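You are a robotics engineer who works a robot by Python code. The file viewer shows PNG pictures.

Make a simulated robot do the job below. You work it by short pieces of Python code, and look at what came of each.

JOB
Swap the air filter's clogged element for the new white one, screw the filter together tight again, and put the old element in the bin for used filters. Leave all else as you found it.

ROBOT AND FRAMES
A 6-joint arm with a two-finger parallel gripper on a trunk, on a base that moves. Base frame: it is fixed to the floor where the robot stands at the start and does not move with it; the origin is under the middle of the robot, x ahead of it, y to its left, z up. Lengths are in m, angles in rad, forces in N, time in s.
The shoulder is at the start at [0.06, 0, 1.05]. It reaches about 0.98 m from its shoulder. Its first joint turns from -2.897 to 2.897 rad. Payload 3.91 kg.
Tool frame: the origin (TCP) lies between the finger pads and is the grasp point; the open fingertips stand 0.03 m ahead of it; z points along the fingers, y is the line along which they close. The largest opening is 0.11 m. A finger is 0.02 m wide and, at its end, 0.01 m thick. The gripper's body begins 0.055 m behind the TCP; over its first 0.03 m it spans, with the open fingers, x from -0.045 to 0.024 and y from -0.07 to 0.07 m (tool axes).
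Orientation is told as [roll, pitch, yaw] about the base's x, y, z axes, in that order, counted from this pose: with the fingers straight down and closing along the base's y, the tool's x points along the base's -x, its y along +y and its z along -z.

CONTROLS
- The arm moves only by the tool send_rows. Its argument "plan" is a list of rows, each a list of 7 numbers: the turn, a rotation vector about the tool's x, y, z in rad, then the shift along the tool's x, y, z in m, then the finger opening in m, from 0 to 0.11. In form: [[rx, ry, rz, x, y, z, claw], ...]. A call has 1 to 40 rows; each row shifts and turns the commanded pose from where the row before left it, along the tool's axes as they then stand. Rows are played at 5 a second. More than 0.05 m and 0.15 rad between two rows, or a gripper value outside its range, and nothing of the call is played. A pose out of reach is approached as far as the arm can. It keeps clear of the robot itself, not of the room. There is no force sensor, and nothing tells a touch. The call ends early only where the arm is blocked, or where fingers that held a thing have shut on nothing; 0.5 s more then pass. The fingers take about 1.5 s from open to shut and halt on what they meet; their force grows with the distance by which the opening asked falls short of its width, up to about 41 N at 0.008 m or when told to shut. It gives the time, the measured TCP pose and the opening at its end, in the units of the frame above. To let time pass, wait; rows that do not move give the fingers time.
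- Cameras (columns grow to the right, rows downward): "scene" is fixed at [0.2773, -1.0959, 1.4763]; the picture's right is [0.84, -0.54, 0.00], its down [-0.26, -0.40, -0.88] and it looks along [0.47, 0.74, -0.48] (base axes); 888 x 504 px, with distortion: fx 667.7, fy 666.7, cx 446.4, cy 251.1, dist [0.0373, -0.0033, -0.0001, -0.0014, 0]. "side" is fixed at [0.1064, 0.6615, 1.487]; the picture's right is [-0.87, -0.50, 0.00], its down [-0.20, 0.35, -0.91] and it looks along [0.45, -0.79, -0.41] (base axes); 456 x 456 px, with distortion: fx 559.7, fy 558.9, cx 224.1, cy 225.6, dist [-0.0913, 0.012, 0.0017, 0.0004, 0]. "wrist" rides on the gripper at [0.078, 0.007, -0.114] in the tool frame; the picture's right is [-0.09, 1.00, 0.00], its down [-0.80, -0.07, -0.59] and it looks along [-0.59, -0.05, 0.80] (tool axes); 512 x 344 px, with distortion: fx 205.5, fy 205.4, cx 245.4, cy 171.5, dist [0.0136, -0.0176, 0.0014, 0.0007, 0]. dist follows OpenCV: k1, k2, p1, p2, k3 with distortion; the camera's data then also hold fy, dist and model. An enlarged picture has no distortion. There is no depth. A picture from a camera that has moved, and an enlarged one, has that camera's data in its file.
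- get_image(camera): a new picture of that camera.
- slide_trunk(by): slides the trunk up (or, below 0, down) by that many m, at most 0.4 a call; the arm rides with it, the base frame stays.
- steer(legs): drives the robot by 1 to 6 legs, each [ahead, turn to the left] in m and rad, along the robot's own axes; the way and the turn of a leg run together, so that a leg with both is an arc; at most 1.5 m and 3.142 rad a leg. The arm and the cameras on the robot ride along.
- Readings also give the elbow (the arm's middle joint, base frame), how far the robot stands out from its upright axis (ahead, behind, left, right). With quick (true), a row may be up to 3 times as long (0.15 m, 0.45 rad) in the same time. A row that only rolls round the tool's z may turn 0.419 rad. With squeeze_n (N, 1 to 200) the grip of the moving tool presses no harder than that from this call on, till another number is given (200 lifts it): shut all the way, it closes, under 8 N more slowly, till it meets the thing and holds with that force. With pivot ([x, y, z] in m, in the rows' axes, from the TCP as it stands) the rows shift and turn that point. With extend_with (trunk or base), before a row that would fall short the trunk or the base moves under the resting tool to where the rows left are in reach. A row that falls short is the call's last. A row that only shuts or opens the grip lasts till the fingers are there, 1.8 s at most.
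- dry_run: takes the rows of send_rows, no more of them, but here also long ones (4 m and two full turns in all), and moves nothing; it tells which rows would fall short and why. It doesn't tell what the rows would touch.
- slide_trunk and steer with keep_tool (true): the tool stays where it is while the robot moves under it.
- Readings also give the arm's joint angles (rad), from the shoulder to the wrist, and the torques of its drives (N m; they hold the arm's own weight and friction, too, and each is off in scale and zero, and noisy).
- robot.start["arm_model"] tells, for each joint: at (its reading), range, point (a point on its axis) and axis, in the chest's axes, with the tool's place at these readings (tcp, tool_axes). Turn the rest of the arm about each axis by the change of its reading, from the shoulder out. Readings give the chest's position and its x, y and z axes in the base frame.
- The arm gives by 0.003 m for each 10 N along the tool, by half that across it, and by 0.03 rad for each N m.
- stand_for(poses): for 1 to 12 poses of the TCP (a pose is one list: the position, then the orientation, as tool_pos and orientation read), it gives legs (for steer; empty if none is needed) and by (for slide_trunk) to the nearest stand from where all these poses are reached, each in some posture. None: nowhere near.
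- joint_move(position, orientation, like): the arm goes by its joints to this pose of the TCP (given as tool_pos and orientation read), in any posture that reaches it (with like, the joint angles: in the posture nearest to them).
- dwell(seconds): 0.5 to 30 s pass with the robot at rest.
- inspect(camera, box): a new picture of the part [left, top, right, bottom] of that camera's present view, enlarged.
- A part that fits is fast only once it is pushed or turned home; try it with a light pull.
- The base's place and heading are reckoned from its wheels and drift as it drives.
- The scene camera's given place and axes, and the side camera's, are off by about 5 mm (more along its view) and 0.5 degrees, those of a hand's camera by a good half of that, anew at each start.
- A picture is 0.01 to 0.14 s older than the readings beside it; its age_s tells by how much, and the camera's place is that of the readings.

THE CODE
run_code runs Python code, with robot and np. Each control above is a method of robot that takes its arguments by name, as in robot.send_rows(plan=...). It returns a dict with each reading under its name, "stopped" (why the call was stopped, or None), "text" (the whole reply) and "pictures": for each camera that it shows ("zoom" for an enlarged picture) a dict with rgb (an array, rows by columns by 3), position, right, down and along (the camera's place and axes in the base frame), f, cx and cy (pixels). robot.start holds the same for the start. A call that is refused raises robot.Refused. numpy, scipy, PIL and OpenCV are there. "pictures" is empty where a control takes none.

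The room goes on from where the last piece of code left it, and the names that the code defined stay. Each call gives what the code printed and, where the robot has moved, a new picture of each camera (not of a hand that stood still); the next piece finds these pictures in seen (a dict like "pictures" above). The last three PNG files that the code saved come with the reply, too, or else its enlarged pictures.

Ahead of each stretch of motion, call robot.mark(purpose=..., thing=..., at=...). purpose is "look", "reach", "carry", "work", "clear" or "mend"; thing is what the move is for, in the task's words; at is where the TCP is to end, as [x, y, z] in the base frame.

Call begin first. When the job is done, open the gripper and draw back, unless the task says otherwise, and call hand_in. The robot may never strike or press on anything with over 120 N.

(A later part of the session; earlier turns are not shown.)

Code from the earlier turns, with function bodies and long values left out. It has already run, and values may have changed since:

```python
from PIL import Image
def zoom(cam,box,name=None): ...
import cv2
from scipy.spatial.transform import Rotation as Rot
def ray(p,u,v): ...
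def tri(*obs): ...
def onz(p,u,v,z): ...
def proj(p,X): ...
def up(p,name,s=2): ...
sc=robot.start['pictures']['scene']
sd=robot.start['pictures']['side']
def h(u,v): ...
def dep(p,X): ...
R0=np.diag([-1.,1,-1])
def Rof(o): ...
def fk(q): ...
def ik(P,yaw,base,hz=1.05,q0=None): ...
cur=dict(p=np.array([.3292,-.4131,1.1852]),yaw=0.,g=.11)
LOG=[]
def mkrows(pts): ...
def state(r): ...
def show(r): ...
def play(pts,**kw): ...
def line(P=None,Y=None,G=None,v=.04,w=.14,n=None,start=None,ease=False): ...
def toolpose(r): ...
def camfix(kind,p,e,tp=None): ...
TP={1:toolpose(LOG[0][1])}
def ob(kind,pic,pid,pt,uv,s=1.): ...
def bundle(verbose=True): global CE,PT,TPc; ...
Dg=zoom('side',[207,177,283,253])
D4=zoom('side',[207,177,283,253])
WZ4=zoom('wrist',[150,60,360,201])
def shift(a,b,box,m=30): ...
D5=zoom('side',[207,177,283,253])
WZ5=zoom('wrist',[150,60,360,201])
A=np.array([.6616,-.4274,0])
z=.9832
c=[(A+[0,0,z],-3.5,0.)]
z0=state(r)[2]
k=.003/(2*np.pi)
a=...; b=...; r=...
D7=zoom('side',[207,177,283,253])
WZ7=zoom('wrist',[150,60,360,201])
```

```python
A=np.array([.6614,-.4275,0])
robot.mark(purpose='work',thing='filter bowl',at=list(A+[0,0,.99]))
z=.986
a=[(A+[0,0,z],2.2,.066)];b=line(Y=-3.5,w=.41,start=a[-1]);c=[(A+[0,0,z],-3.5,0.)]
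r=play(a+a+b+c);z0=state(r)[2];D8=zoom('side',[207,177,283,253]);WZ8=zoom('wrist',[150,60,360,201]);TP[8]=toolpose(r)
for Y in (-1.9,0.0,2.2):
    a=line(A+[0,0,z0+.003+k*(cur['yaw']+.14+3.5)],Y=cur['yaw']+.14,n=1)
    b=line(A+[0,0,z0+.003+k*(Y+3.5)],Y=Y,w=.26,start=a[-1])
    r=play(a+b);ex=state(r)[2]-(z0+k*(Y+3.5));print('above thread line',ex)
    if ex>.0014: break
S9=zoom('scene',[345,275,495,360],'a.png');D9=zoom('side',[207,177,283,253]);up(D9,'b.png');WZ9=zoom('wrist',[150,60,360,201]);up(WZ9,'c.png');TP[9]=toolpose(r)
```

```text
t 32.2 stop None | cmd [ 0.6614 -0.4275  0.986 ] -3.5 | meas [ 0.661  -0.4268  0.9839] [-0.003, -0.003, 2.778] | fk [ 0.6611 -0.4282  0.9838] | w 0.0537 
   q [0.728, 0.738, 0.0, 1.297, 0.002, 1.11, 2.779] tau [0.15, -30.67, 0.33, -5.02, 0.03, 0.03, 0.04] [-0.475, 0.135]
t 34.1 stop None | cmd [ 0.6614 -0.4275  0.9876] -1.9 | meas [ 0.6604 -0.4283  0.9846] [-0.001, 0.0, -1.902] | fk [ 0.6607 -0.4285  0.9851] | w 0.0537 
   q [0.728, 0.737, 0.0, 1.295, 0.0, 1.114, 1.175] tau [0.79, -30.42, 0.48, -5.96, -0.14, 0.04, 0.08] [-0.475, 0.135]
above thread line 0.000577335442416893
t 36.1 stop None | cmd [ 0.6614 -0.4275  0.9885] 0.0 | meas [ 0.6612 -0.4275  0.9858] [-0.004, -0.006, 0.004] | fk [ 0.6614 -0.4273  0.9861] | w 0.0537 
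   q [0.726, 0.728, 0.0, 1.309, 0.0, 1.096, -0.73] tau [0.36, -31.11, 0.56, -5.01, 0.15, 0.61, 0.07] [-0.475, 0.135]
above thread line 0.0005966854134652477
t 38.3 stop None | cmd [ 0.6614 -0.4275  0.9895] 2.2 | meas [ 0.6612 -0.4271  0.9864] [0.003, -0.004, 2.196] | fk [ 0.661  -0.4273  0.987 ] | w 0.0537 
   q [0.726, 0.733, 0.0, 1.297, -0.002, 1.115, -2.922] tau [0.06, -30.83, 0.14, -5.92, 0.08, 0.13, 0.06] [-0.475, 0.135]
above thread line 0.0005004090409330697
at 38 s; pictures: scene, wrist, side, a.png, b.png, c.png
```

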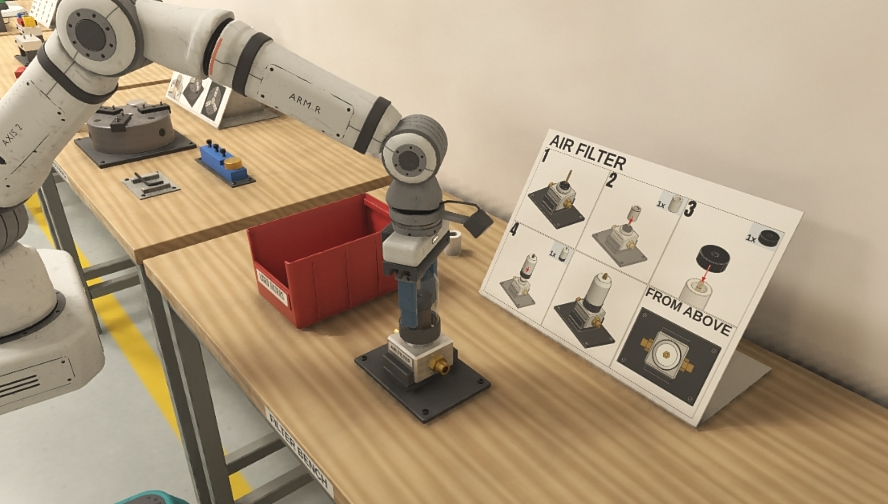

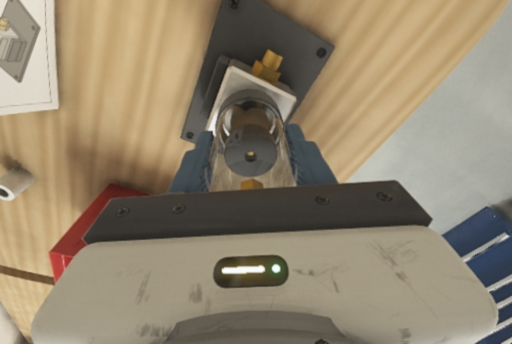

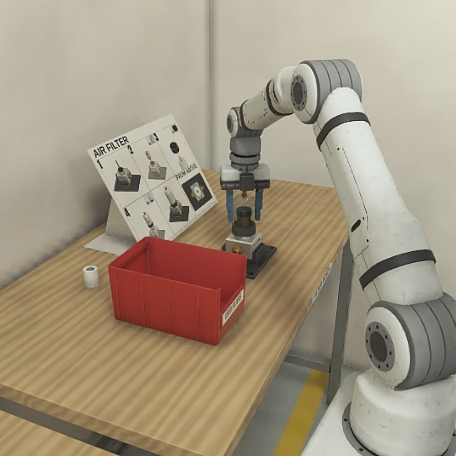

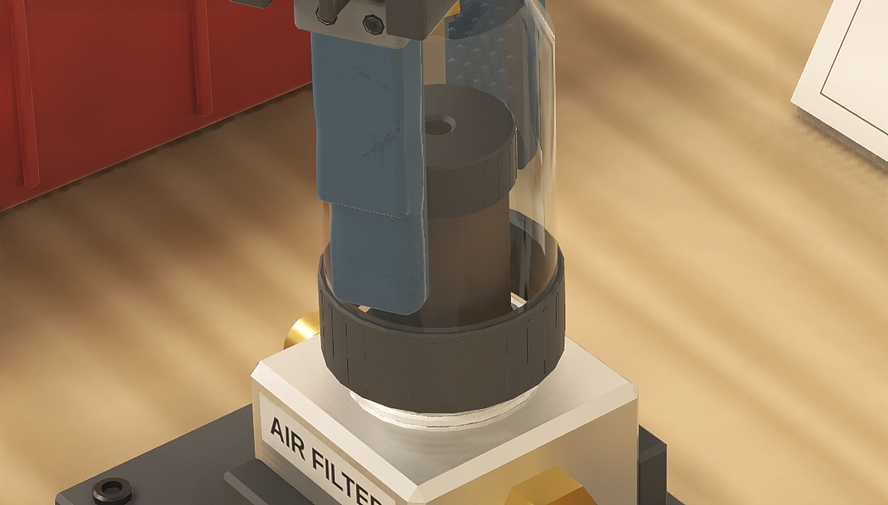

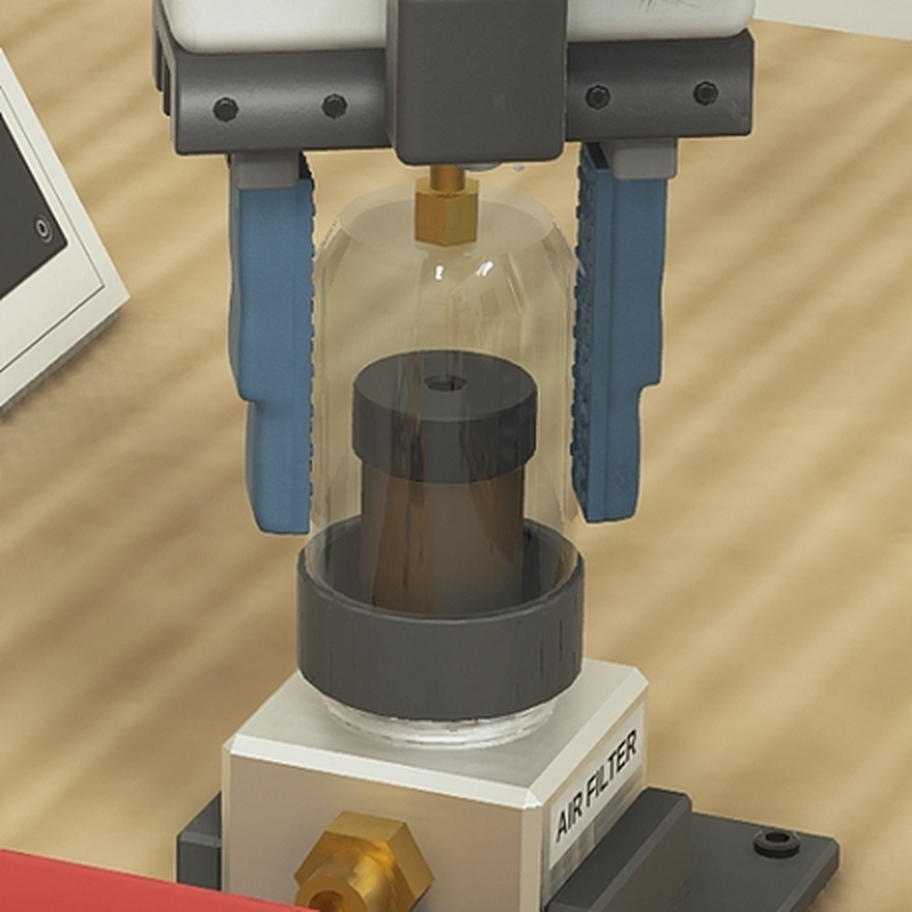

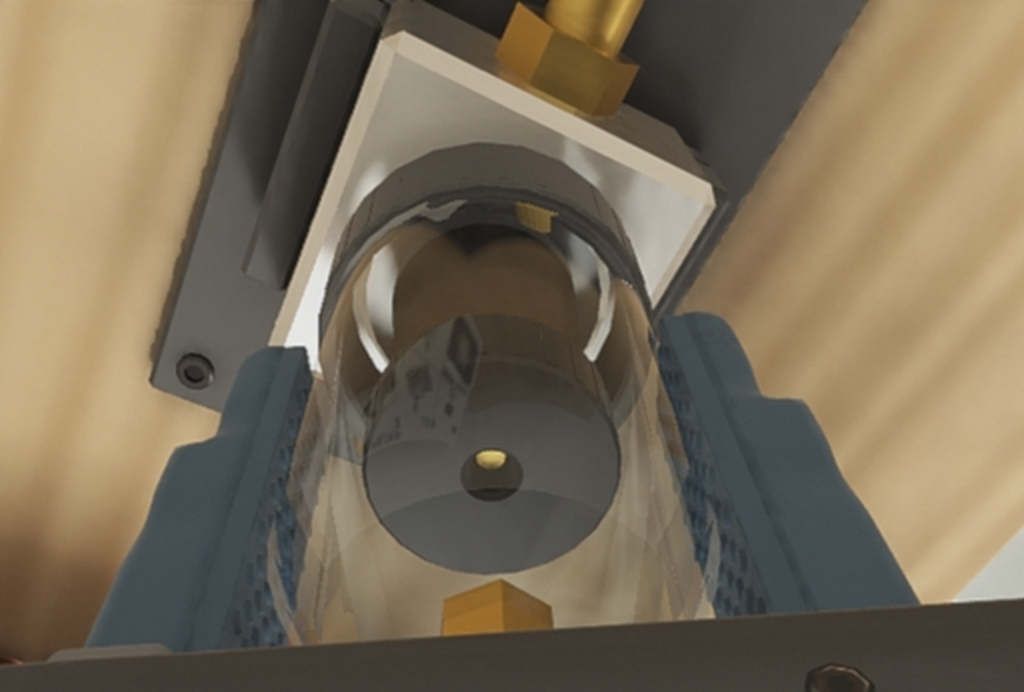

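```python
cur['p'][2]=.9872
robot.mark(purpose='carry',thing='filter bowl',at=list(A+[0,0,1.062]))
r=play(line(A+[0,0,.9912]))
print(state(r)[2]-.987)
S9=zoom('scene',[345,275,495,360],'a.png');D10=zoom('side',[207,177,283,253]);up(D10,'b.png')
```

```text
t 38.8 stop None | cmd [ 0.6614 -0.4275  0.9912] 2.2 | meas [ 0.6615 -0.4273  0.9903] [0.006, -0.001, 2.195] | fk [ 0.6613 -0.4275  0.99  ] | w 0.0537 
   q [0.726, 0.731, 0.0, 1.292, -0.002, 1.122, -2.918] tau [0.37, -31.44, 0.7, -5.24, 0.03, 0.21, 0.12] [-0.475, 0.135]
0.003048020632498316
at 39 s; pictures: scene, wrist, side, a.png, b.png
```

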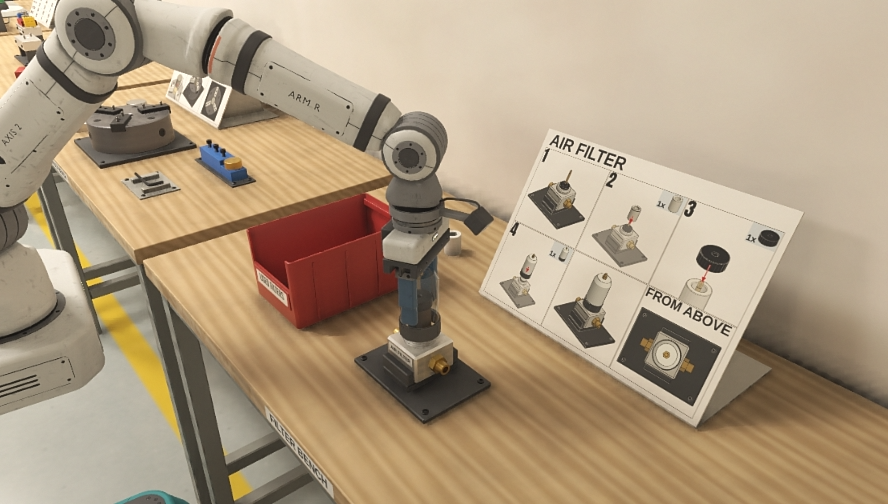

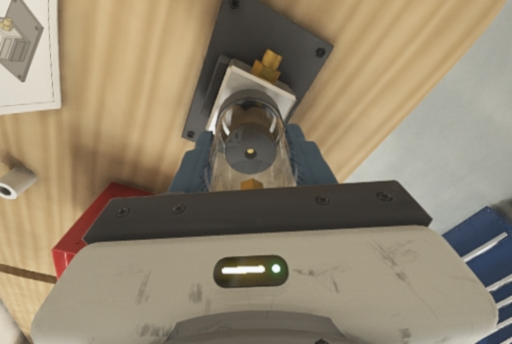

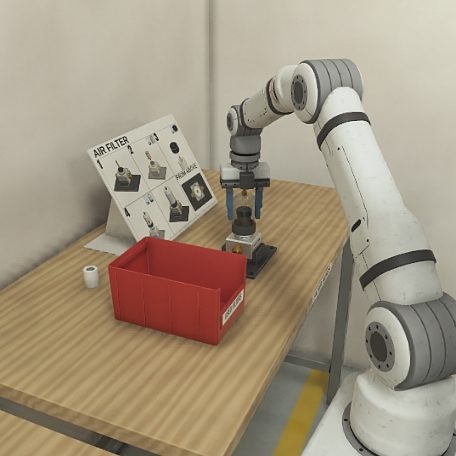

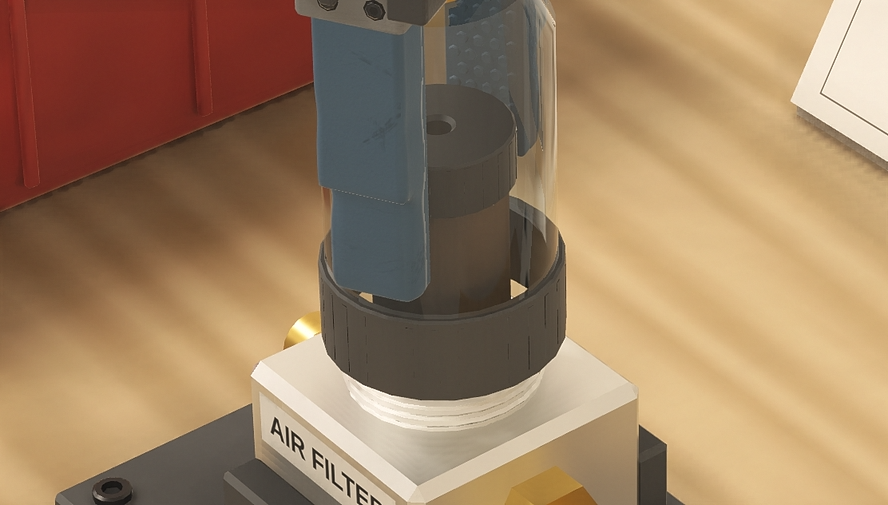

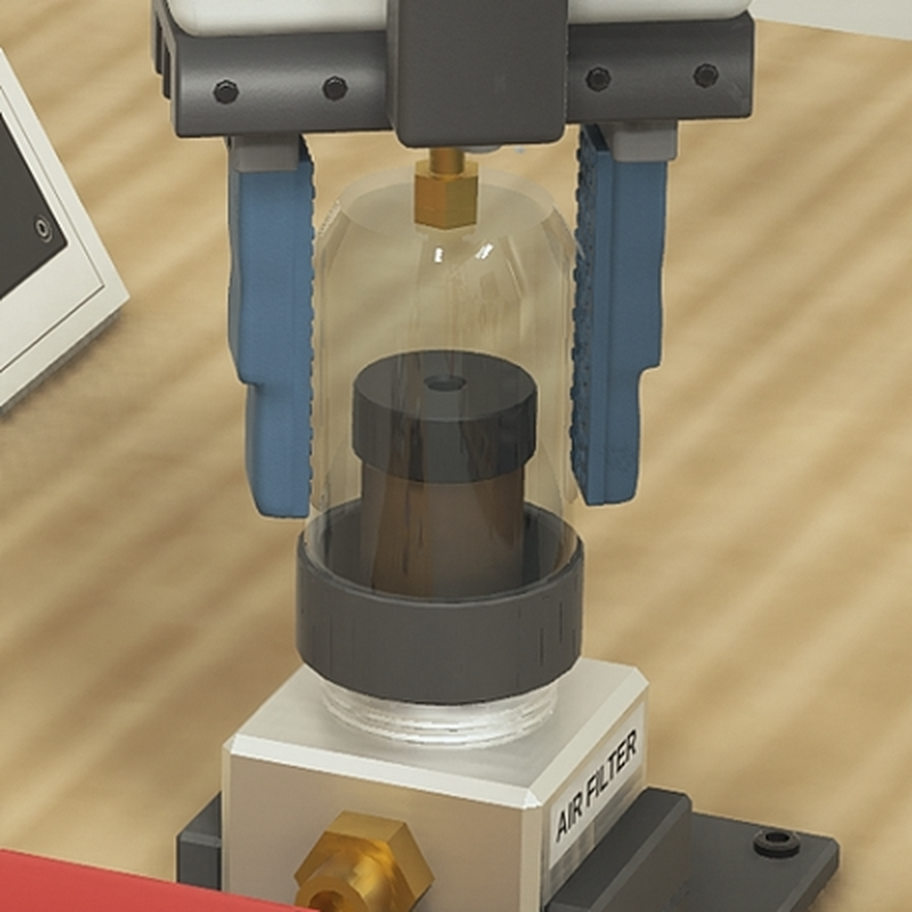

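```python
TP[10]=toolpose(r)
for pic,pid,lst in [(WZ4,4,[('s1',100,36),('s3',797,340),('nut',491,497)]),(WZ5,5,[('s4',194,377),('nut',490,490)]),(WZ7,7,[('s4',194,375),('nut',490,485)]),(WZ9,9,[('s4',196,371),('nut',492,474)])]:
    for n,u,v in lst: ob('wrist',pic,pid,n,h(u,v))
bundle()
WE=zoom('wrist',[0,150,96,214]);up(WE,'c.png')
def circ(c,rad,n=90):
    t=np.linspace(0,2*np.pi,n);return np.array(c)+np.stack([rad*np.cos(t),rad*np.sin(t),0*t],1)
def overlay(kind,pic,circles,name,tp=None,s=2,crop=None):
    c=camfix(kind,pic,CE[kind],tp);im=cv2.resize(pic['rgb'],None,fx=s,fy=s,interpolation=cv2.INTER_CUBIC)
    for cc,rad in circles:
        for u,v in np.atleast_2d(proj(c,circ(cc,rad,48))): cv2.circle(im,(int(round(u*s+(s-1)/2)),int(round(v*s+(s-1)/2))),1,(0,255,0),-1)
    if crop: im=im[crop[1]:crop[3],crop[0]:crop[2]]
    Image.fromarray(im).save(name)
ax=np.r_[PT['nut'][:2],0]
cs=[(ax+[0,0,.9829],.0182),(ax+[0,0,.969],.0182),(ax+[0,0,.925],.029),(ax+[0,0,.947],.029)]
overlay('scene',S9,cs,'a.png',crop=(400,0,1400,1010));overlay('side',D10,cs,'b.png')
```

```text
res side 2 (-0.01, np.float64(-0.0368), 0.03) [ 1.7571 -0.6251]
cost 19.69780551279044 {'scene': array([ 0.0056,  0.006 , -0.0047, -0.0027, -0.0034,  0.0017]), 'side': array([-0.005 , -0.0022, -0.0003, -0.0017,  0.0044, -0.0047]), 'wrist': array([-0.0026, -0.0041, -0.0008, -0.0012,  0.0035, -0.0009])}
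s1 [ 0.6043 -0.3591  0.8587] [0.0004 0.0005 0.0006]
s2 [ 0.6209 -0.5064  0.8587] [0.0004 0.0005 0.0006]
s3 [ 0.7188 -0.4951  0.8587] [0.0006 0.0006 0.0006]
s4 [ 0.7018 -0.3486  0.8587] [0.0005 0.0005 0.0006]
E [ 0.8995 -0.1463  0.8886] [0.0013 0.0013 0.0012]
Eb [ 0.8995 -0.1463  0.849 ] [0.0013 0.0013 0.0014]
tip [ 0.6614 -0.4273  1.0247] [0.0002 0.0003 0.0004]
nut [ 0.6614 -0.4273  0.9828] [0.0002 0.0003 0.0003]
at 39 s; pictures: c.png, a.png, b.png
```

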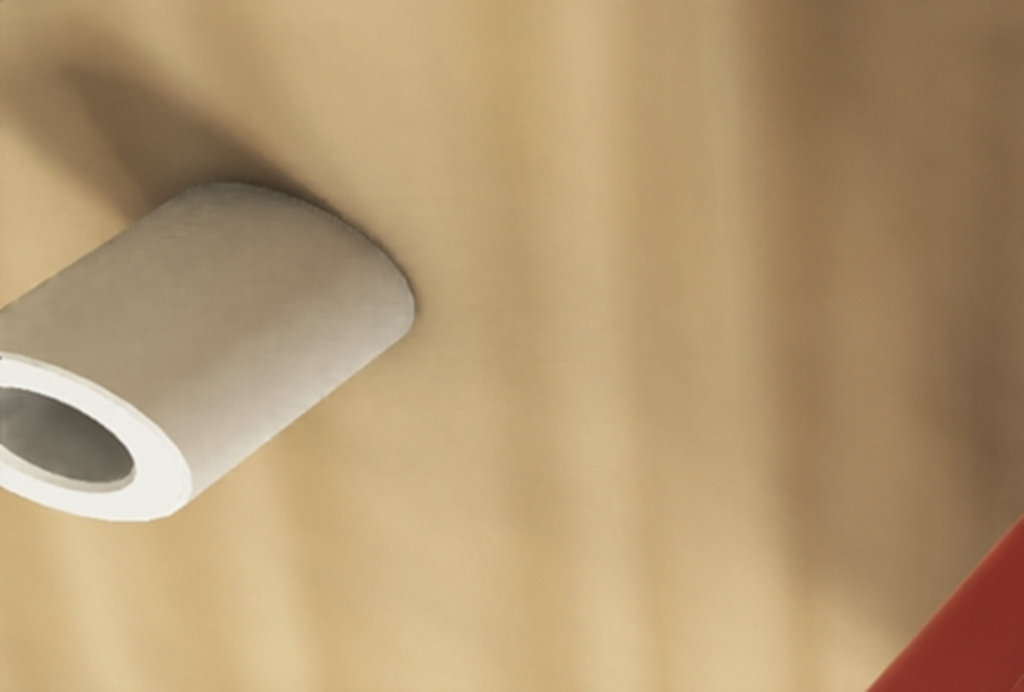

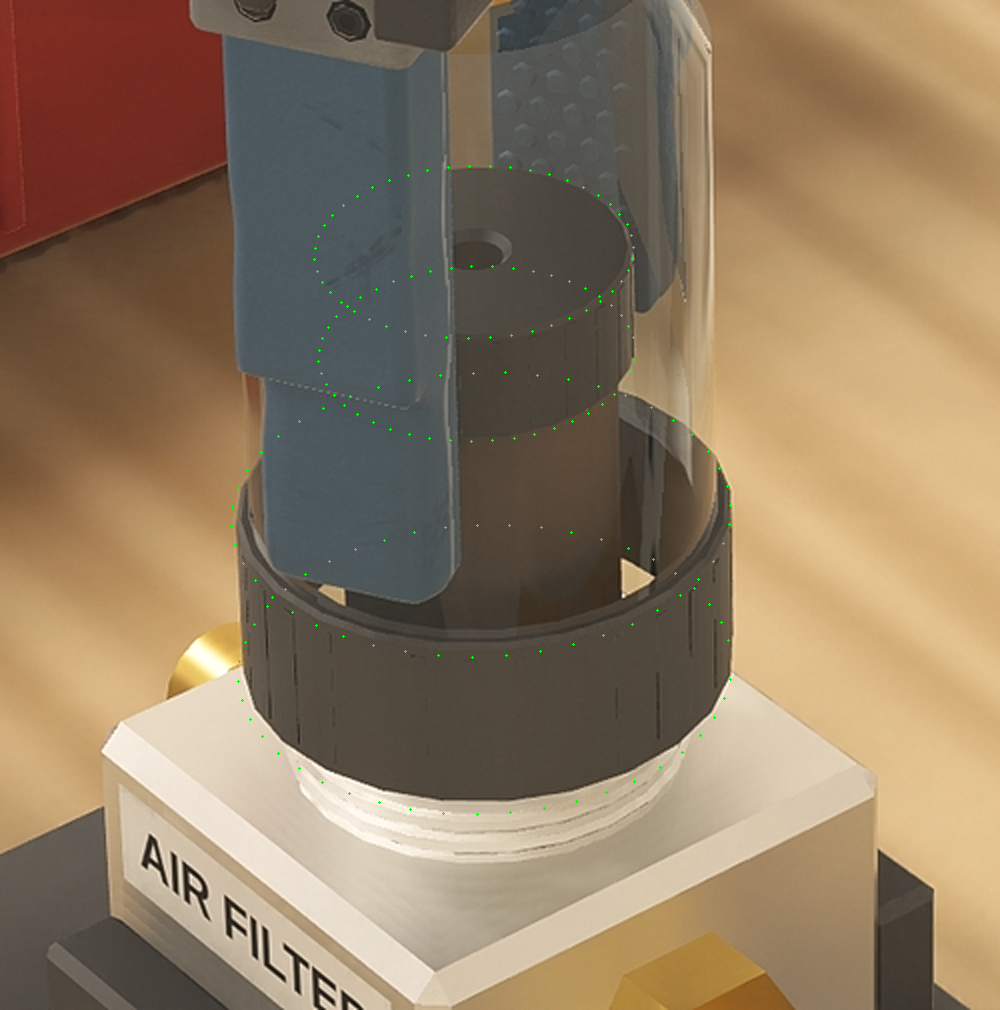

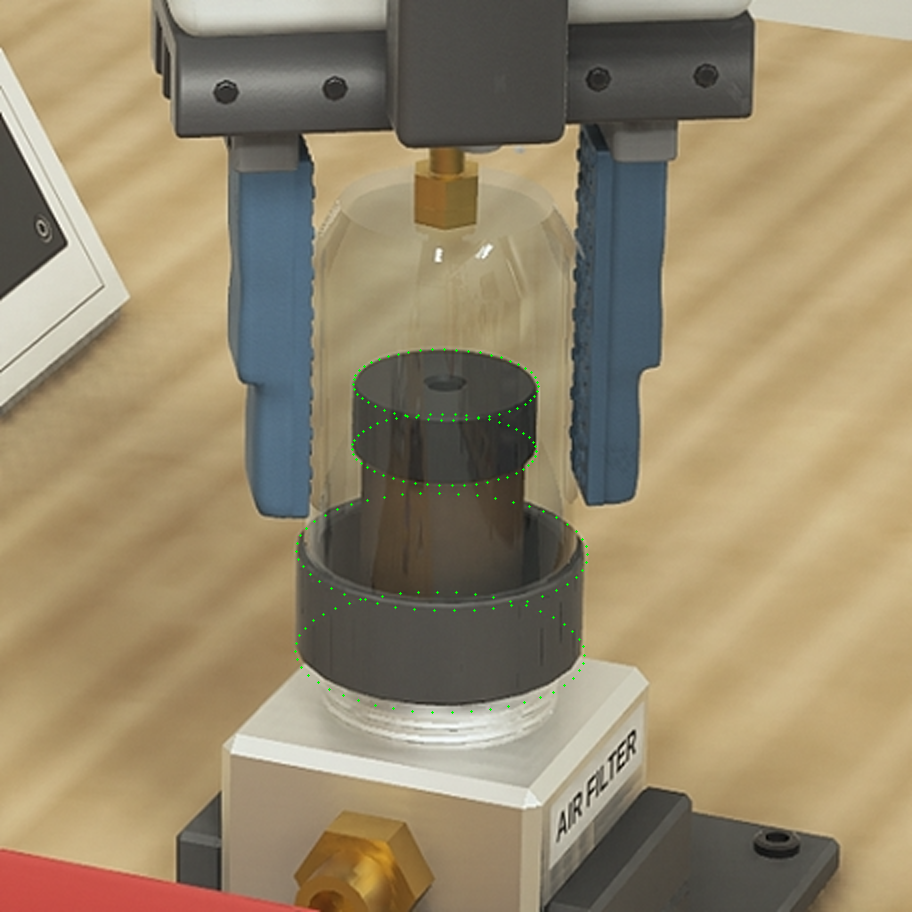

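```python
def curve(wps,rad):
    wps=[np.array(w,float) for w in wps];out=[wps[0]]
    for i in range(1,len(wps)-1):
        a,b,c=wps[i-1:i+2];ri=rad[i-1] if hasattr(rad,'__len__') else rad
        r1,r2=ri if hasattr(ri,'__len__') else (ri,ri)
        p=b+(a-b)/np.linalg.norm(a-b)*r1;q=b+(c-b)/np.linalg.norm(c-b)*r2
        out+=[(1-t)**2*p+2*t*(1-t)*b+t*t*q for t in np.linspace(0,1,20)]
    return np.array(out+[wps[-1]])
def flow(wps,rad,Y=None,G=None,n=None,v=.045,yspan=(0,0),gspan=(0,0),k=.85):
    C=curve([cur['p']]+list(wps),rad);s=np.r_[0,np.cumsum(np.linalg.norm(np.diff(C,axis=0),axis=1))]
    Y=cur['yaw'] if Y is None else Y;G=cur['g'] if G is None else G
    n=max(n or 1,int(np.ceil(s[-1]*(1+.5*k)/v)),int(np.ceil(abs(Y-cur['yaw'])/.149))+sum(yspan))
    out=[]
    for i in range(1,n+1):
        t=i/n;e=(k*t*t*(3-2*t)+(1-k)*t)*s[-1]
        fy=np.clip((i-yspan[0])/(n-sum(yspan)),0,1);fg=np.clip((i-gspan[0])/(n-sum(gspan)),0,1)
        out.append((np.array([np.interp(e,s,C[:,j]) for j in range(3)]),cur['yaw']+(Y-cur['yaw'])*fy,cur['g']+(G-cur['g'])*fg))
    return out
def check(pts):
    t=robot.dry_run(plan=mkrows(pts))['text'];assert t.startswith('every row'),t;return pts
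ob('wrist',WE,10,'E',h(55,438),4)
cur['p'][2]-=.0008
B=np.array([.555,-.56,0])
robot.mark(purpose='carry',thing='filter bowl',at=list(B+[0,0,.9135]))
pts=flow([A+[0,0,1.075],B+[0,0,1.075],B+[0,0,.917]],[(.022,.04),(.09,.11)],Y=-.5,yspan=(0,1))
pts+=line(B+[0,0,.913],n=2,start=pts[-1])
r=play(check(pts));TP[11]=toolpose(r)
uv=proj(camfix('scene',sc,CE['scene']),B+[0,0,.88]);S11=zoom('scene',[int(uv[0]-90),int(uv[1]-60),int(uv[0]+90),int(uv[1]+45)],'a.png')
uv=proj(camfix('side',sd,CE['side']),B+[0,0,.88]);D11=zoom('side',[int(uv[0]-38),int(uv[1]-45),int(uv[0]+38),int(uv[1]+31)]);up(D11,'b.png')
```

```text
t 43.6 stop None | cmd [ 0.555 -0.56   0.913] -0.5 | meas [ 0.5543 -0.557   0.9131] [0.0, 0.0, -0.5] | fk [ 0.5543 -0.5593  0.9134] | w 0.0536 
   q [0.981, 0.89, 0.0, 1.21, 0.0, 1.042, -0.478] tau [-0.21, -33.9, -0.13, -4.93, 0.1, 0.13, 0.0] [-0.475, 0.135]
at 44 s; pictures: scene, wrist, side, a.png, b.png
```

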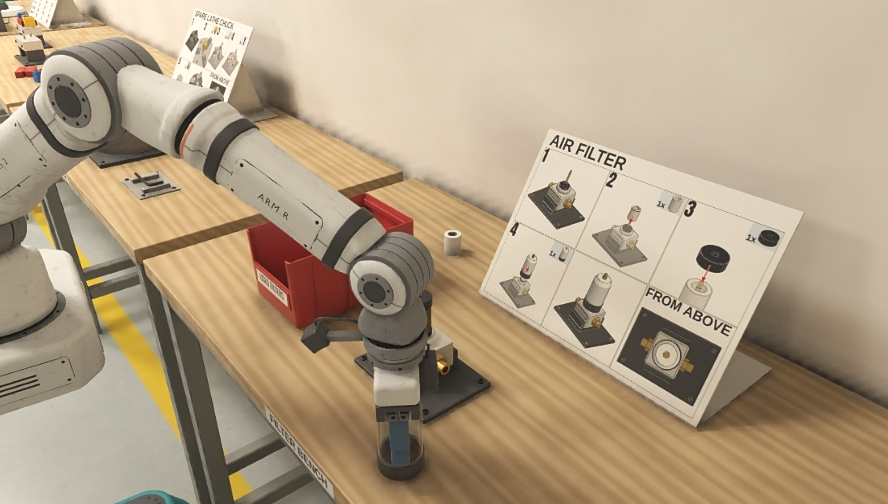

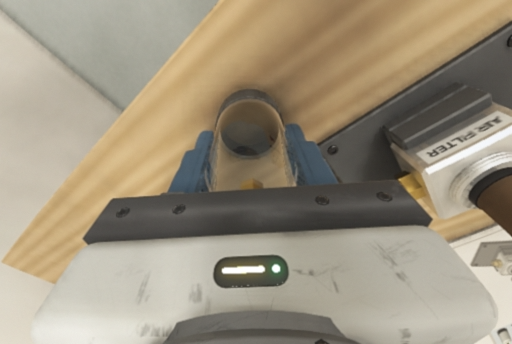

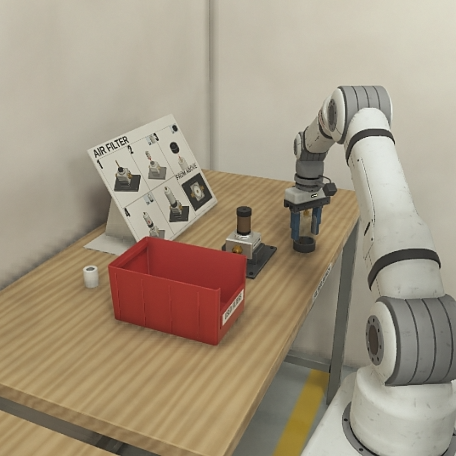

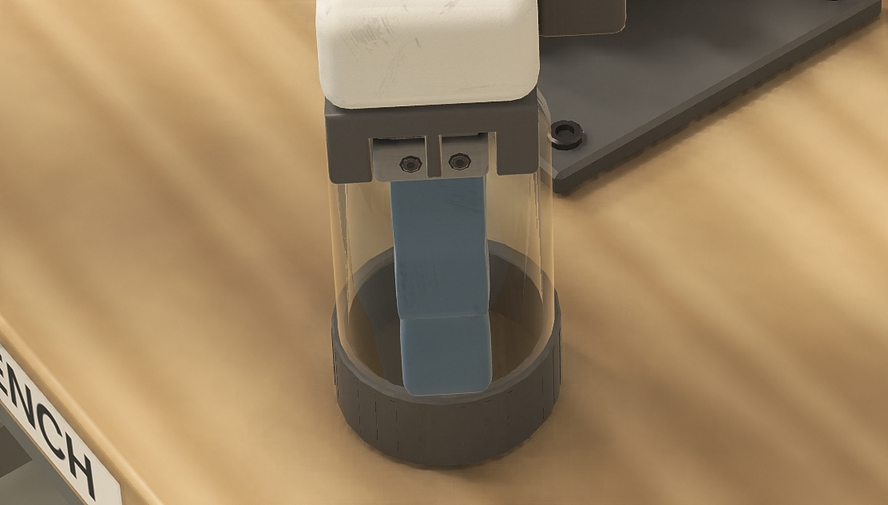

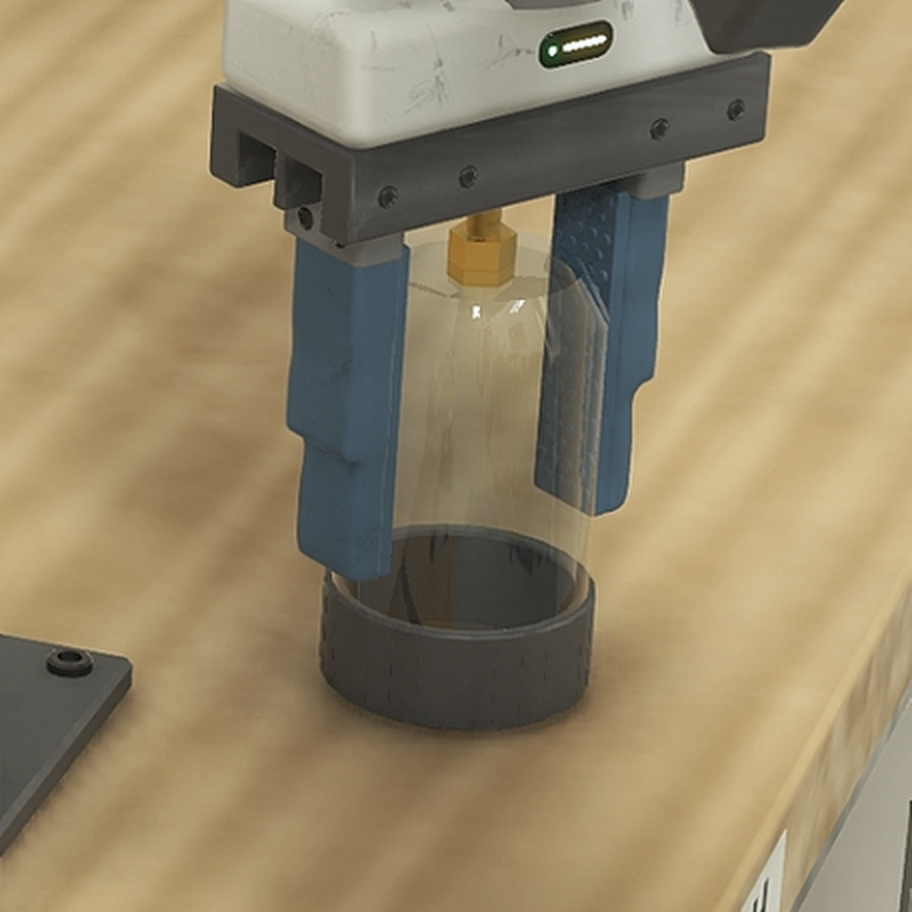

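```python
r=play(line(B+[0,0,.9112]))
if r['joint torques'][1]<-33.0 and state(r)[2]<.9118: r=play(line(B+[0,0,.9098]))
Bset=state(r).copy();print(Bset)
robot.mark(purpose='clear',thing='filter bowl',at=list(B+[0,0,1.0]))
r=play(line(G=.072)*2)
S12=zoom('scene',[345,275,495,360],'a.png');D12=zoom('side',[207,177,283,253]);up(D12,'b.png');up(zoom('wrist',[380,120,512,230]),'c.png')
```

```text
t 44.1 stop None | cmd [ 0.555  -0.56    0.9112] -0.5 | meas [ 0.5543 -0.5593  0.9136] [-0.002, -0.002, -0.5] | fk [ 0.5546 -0.5596  0.9134] | w 0.0536 
   q [0.981, 0.89, 0.0, 1.21, 0.0, 1.04, -0.478] tau [0.13, -31.95, 0.61, -4.4, 0.12, 0.02, 0.04] [-0.475, 0.135]
[ 0.5546 -0.5596  0.9134]
t 44.8 stop None | cmd [ 0.555  -0.56    0.9112] -0.5 | meas [ 0.5544 -0.5593  0.9134] [-0.002, -0.002, -0.5] | fk [ 0.5546 -0.5596  0.9134] | w 0.0715 
   q [0.981, 0.89, 0.0, 1.21, 0.0, 1.04, -0.478] tau [0.08, -32.96, 0.05, -5.5, 0.01, 0.16, 0.05] [-0.475, 0.135]
at 45 s; pictures: scene, wrist, side, a.png, b.png, c.png
```

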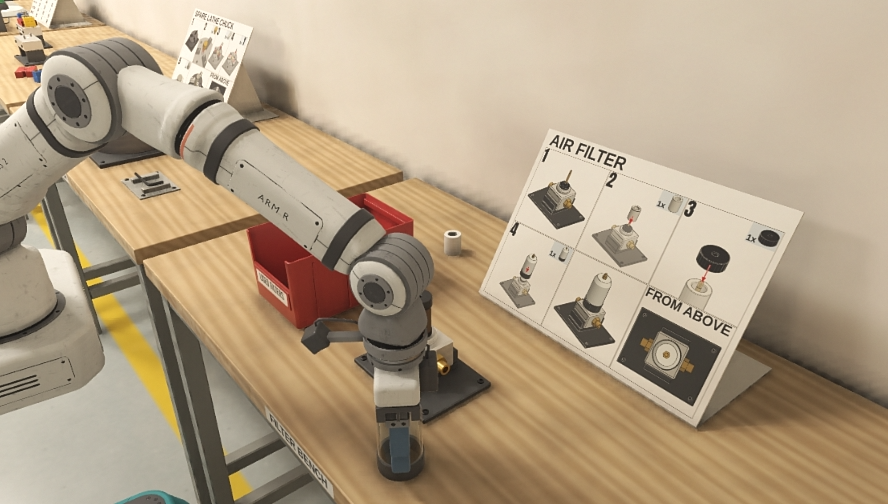

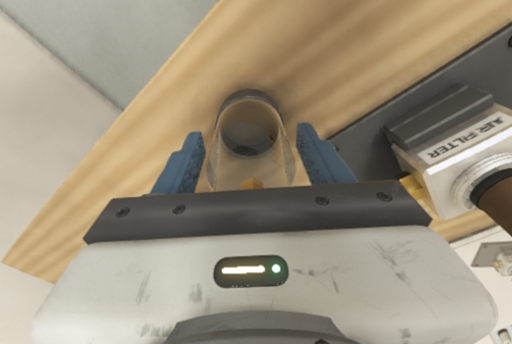

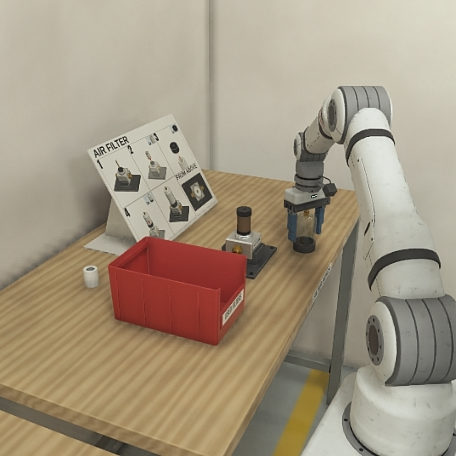

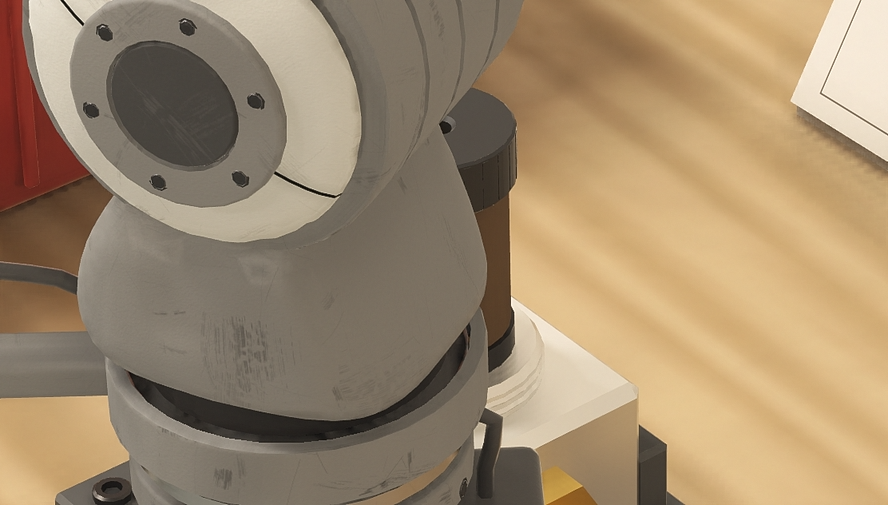

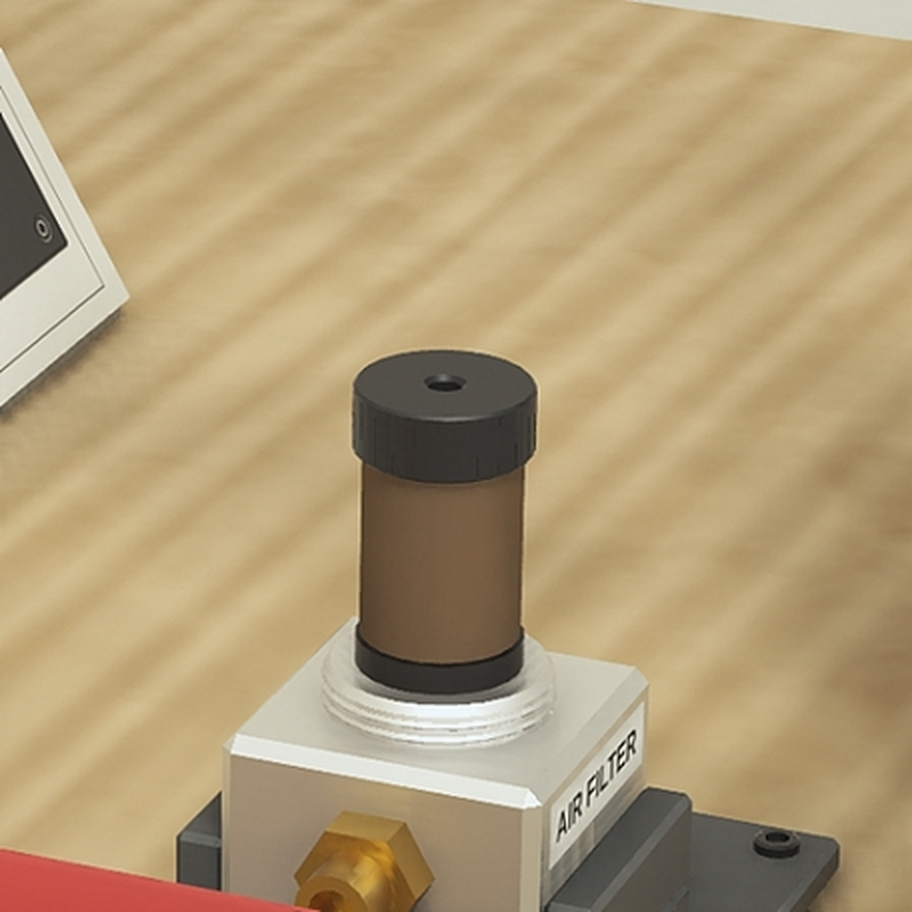

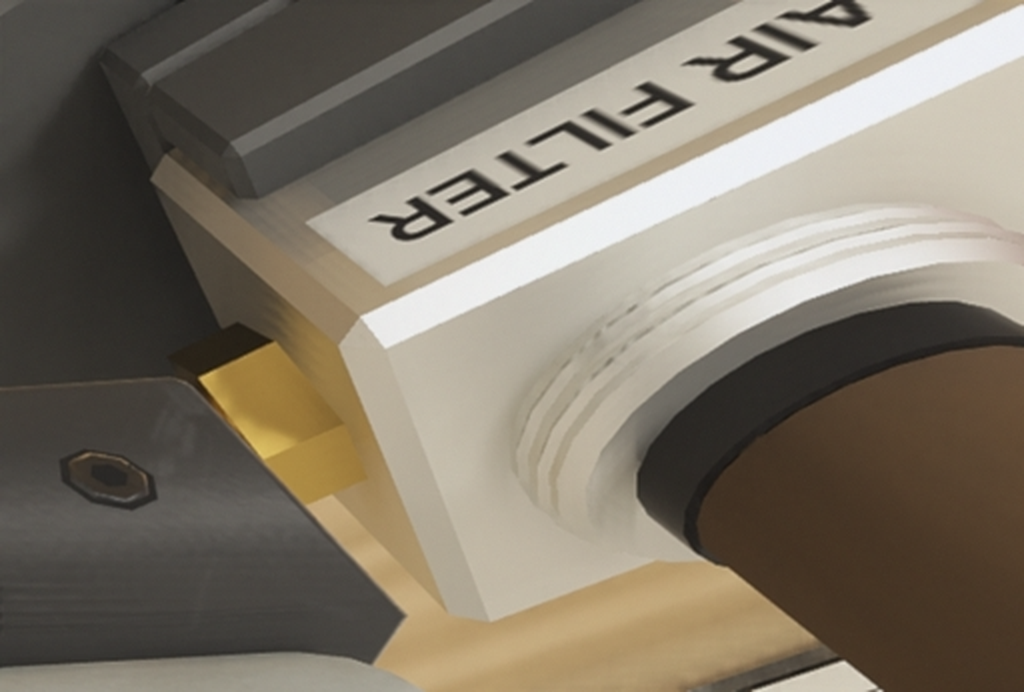

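```python
def mkrows(pts):
    rows=[];p=cur['p'].copy();R=cur.get('R') if cur.get('R') is not None else Rof([0,0,cur['yaw']])
    for P,Y,G in pts:
        Rn=Rof([0,0,Y]);d=R.T@(np.array(P)-p);rv=Rot.from_matrix(R.T@Rn).as_rotvec();rv[np.abs(rv)<1e-9]=0;d[np.abs(d)<1e-9]=0
        rows.append([*map(float,rv),*map(float,d),float(G)]);p=np.array(P,float);R=Rn
    return rows
def play(pts,**kw):
    r=robot.send_rows(plan=mkrows(pts),**kw)
    cur.update(p=np.array(pts[-1][0],float),yaw=pts[-1][1],g=pts[-1][2],R=None)
    LOG.append((dict(cur),r));show(r)
    if r['stopped']: print(r['text'])
    return r
def fkyaw(r):
    R=toolpose(r)[1];e=Rot.from_matrix(R@R0.T).as_euler('xyz')
    return cur['yaw']+(e[2]-cur['yaw']+np.pi)%(2*np.pi)-np.pi
def sync(r):
    p,R=toolpose(r);cur.update(p=p.copy(),R=R,yaw=fkyaw(r));print('sync',p,cur['yaw'],'tilt',R[:2,2])
sync(r)
robot.mark(purpose='reach',thing='black nut on the element',at=list(A+[0,0,1.001]))
A=np.array([.6614,-.4273,0])
pts=flow([np.r_[cur['p'][:2],1.045],A+[0,0,1.045],A+[0,0,1.001]],[(.05,.06),(.05,.02)],Y=-3.5,G=.052,yspan=(1,0),gspan=(10,0))
r=play(check(pts));TP[13]=toolpose(r)
def pics(r,circles=[]):
    S=zoom('scene',[345,270,495,355]);D=zoom('side',[207,177,283,253]);W=zoom('wrist',[185,75,315,162])
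    overlay('scene',S,circles,'a.png',crop=(400,0,1400,900));overlay('side',D,circles,'b.png');overlay('wrist',W,circles,'c.png',tp=toolpose(r))
    return S,D,W
P13=pics(r,[(ax+[0,0,.9829],.0182)])
```

```text
sync [ 0.5546 -0.5596  0.9134] -0.5028104653701293 tilt [ 0.0008 -0.0013]
t 49.7 stop None | cmd [ 0.6614 -0.4273  1.001 ] -3.5 | meas [ 0.6622 -0.4272  0.9986] [-0.002, -0.005, 2.782] | fk [ 0.6621 -0.4278  0.9991] | w 0.0537 
   q [0.726, 0.723, 0.0, 1.281, 0.0, 1.138, 2.777] tau [-0.04, -30.63, 0.3, -4.79, 0.08, 0.21, -0.01] [-0.475, 0.135]
at 50 s; pictures: scene, wrist, side, a.png, b.png, c.png
```

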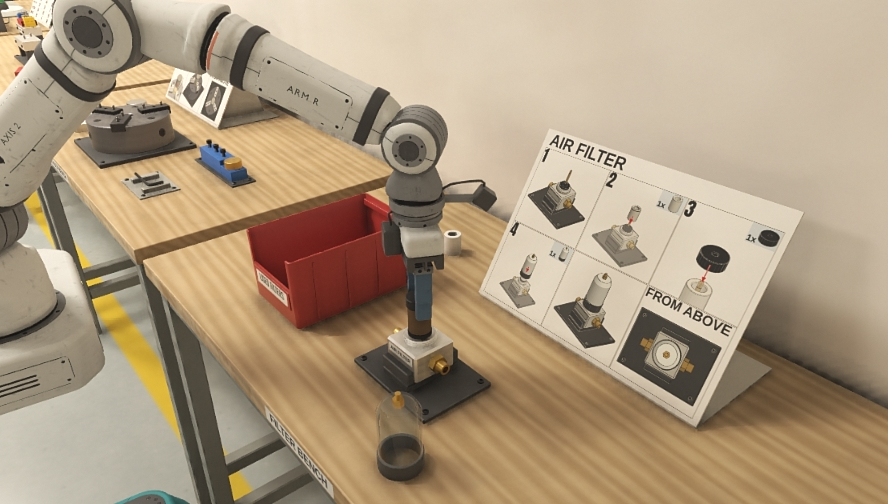

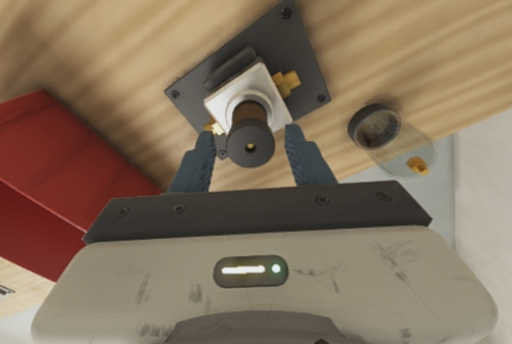

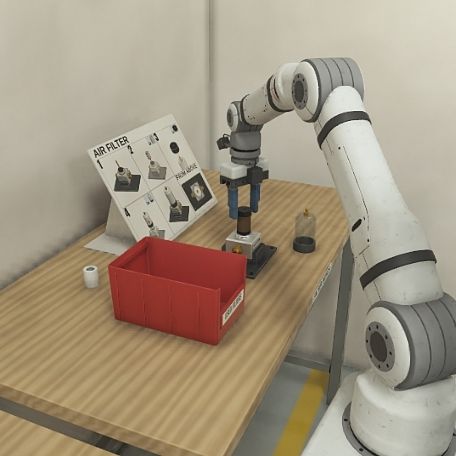

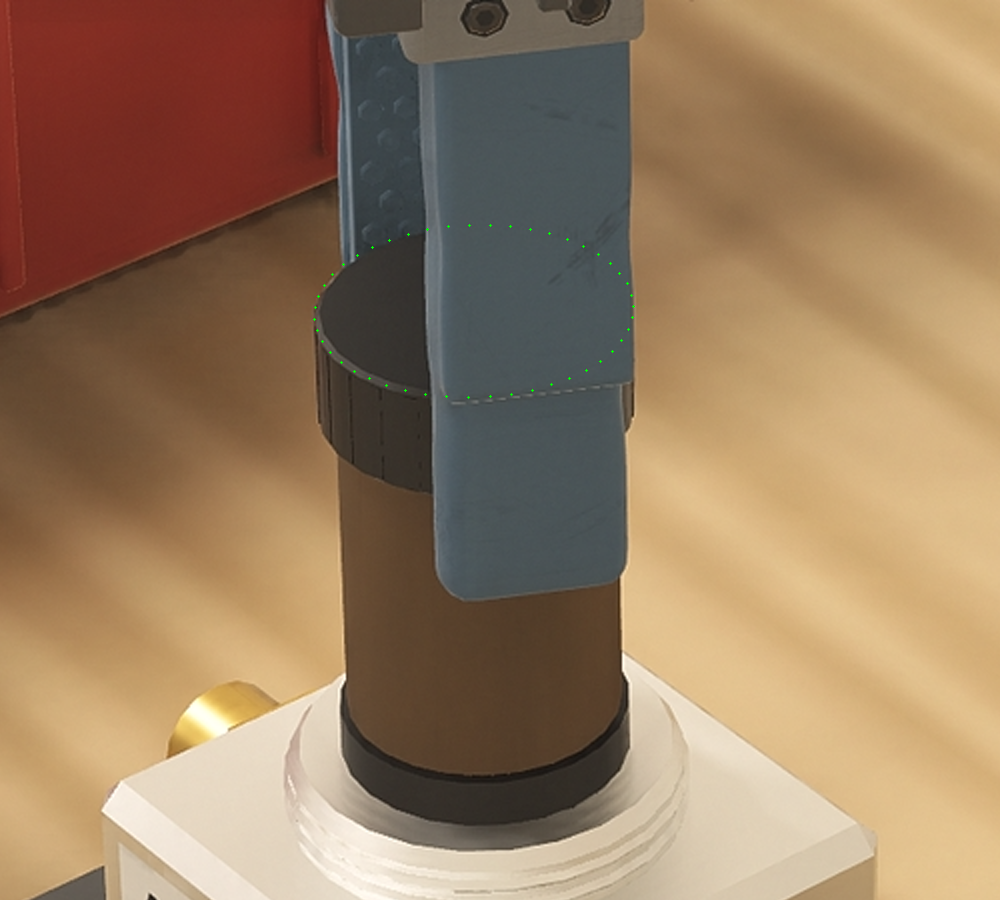

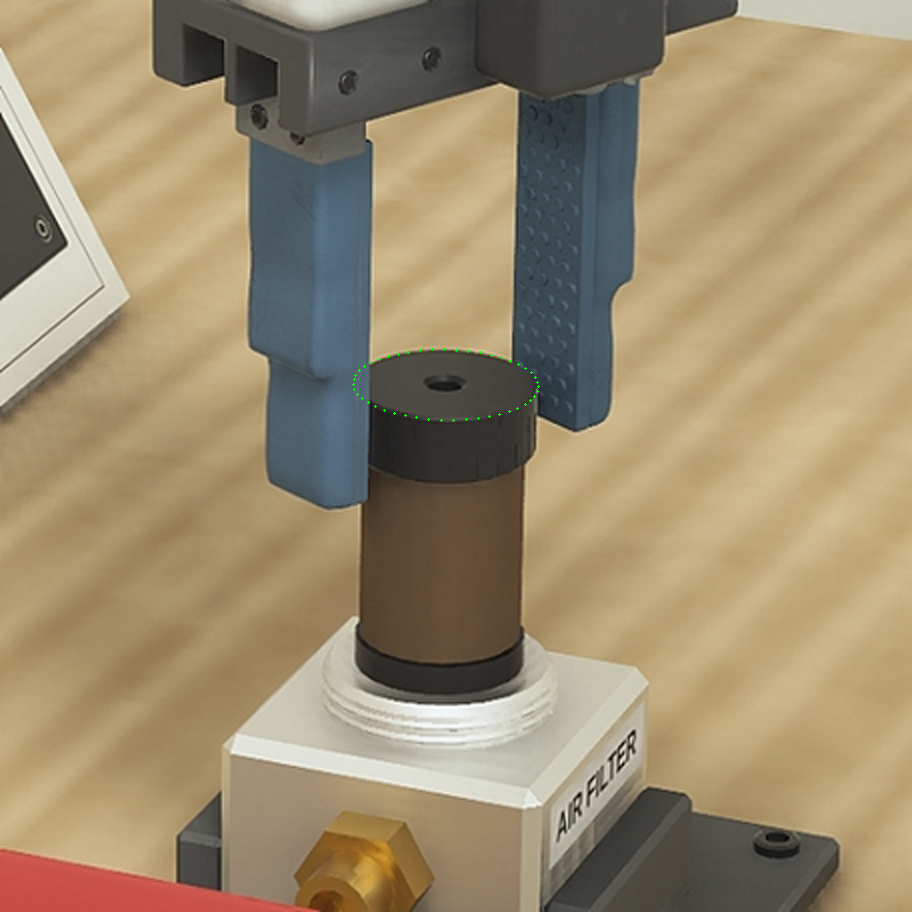

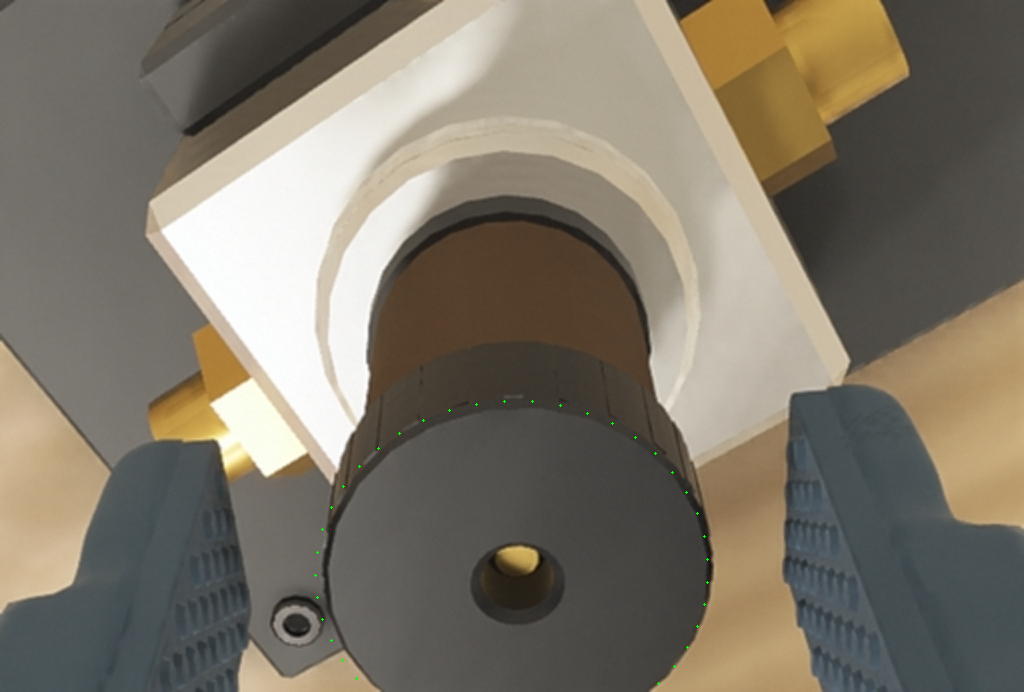

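```python
cur['p'][2]=.9993
r=play([(A+[-.0003,0,1.0003],-3.5,.042),(A+[-.0003,0,1.0003],-3.5,0.)]);Pn0=pics(r);z0=state(r)[2]
robot.mark(purpose='work',thing='black nut on the element',at=list(A+[0,0,1.0025]))
a=line(Y=-3.35,n=2);a+=line(A+[0,0,1.0006],Y=-3.2,start=a[-1],n=1);b=line(A+[0,0,1.0026],Y=2.2,start=a[-1],w=.27)
r=play(a+b);Pn1=pics(r,[(ax+[0,0,.9829],.0182)])
print(shift(Pn0[1],Pn1[1],(205,183,240,200),m=14))
```

```text
t 50.3 stop None | cmd [ 0.6611 -0.4273  1.0003] -3.5 | meas [ 0.6619 -0.4277  0.9993] [-0.001, -0.005, 2.782] | fk [ 0.6621 -0.4278  0.9998] | w 0.0348 
   q [0.726, 0.723, 0.0, 1.279, 0.0, 1.141, 2.777] tau [-0.78, -32.18, 0.63, -5.03, 0.29, 0.18, 0.08] [-0.475, 0.135]
t 55.5 stop None | cmd [ 0.6614 -0.4273  1.0026] 2.2 | meas [ 0.66   -0.4272  1.0005] [-0.001, 0.002, 2.205] | fk [ 0.6612 -0.4282  1.0009] | w 0.0348 
   q [0.728, 0.719, 0.0, 1.283, 0.002, 1.138, -2.93] tau [-1.29, -35.83, 0.28, -7.12, 0.74, 0.07, -0.01] [-0.475, 0.135]
{'du': 0.25, 'dv': -2.25, 'mm_up': np.float64(0.99), 'score': 0.93}
at 55 s; pictures: scene, wrist, side, a.png, b.png, c.png
```

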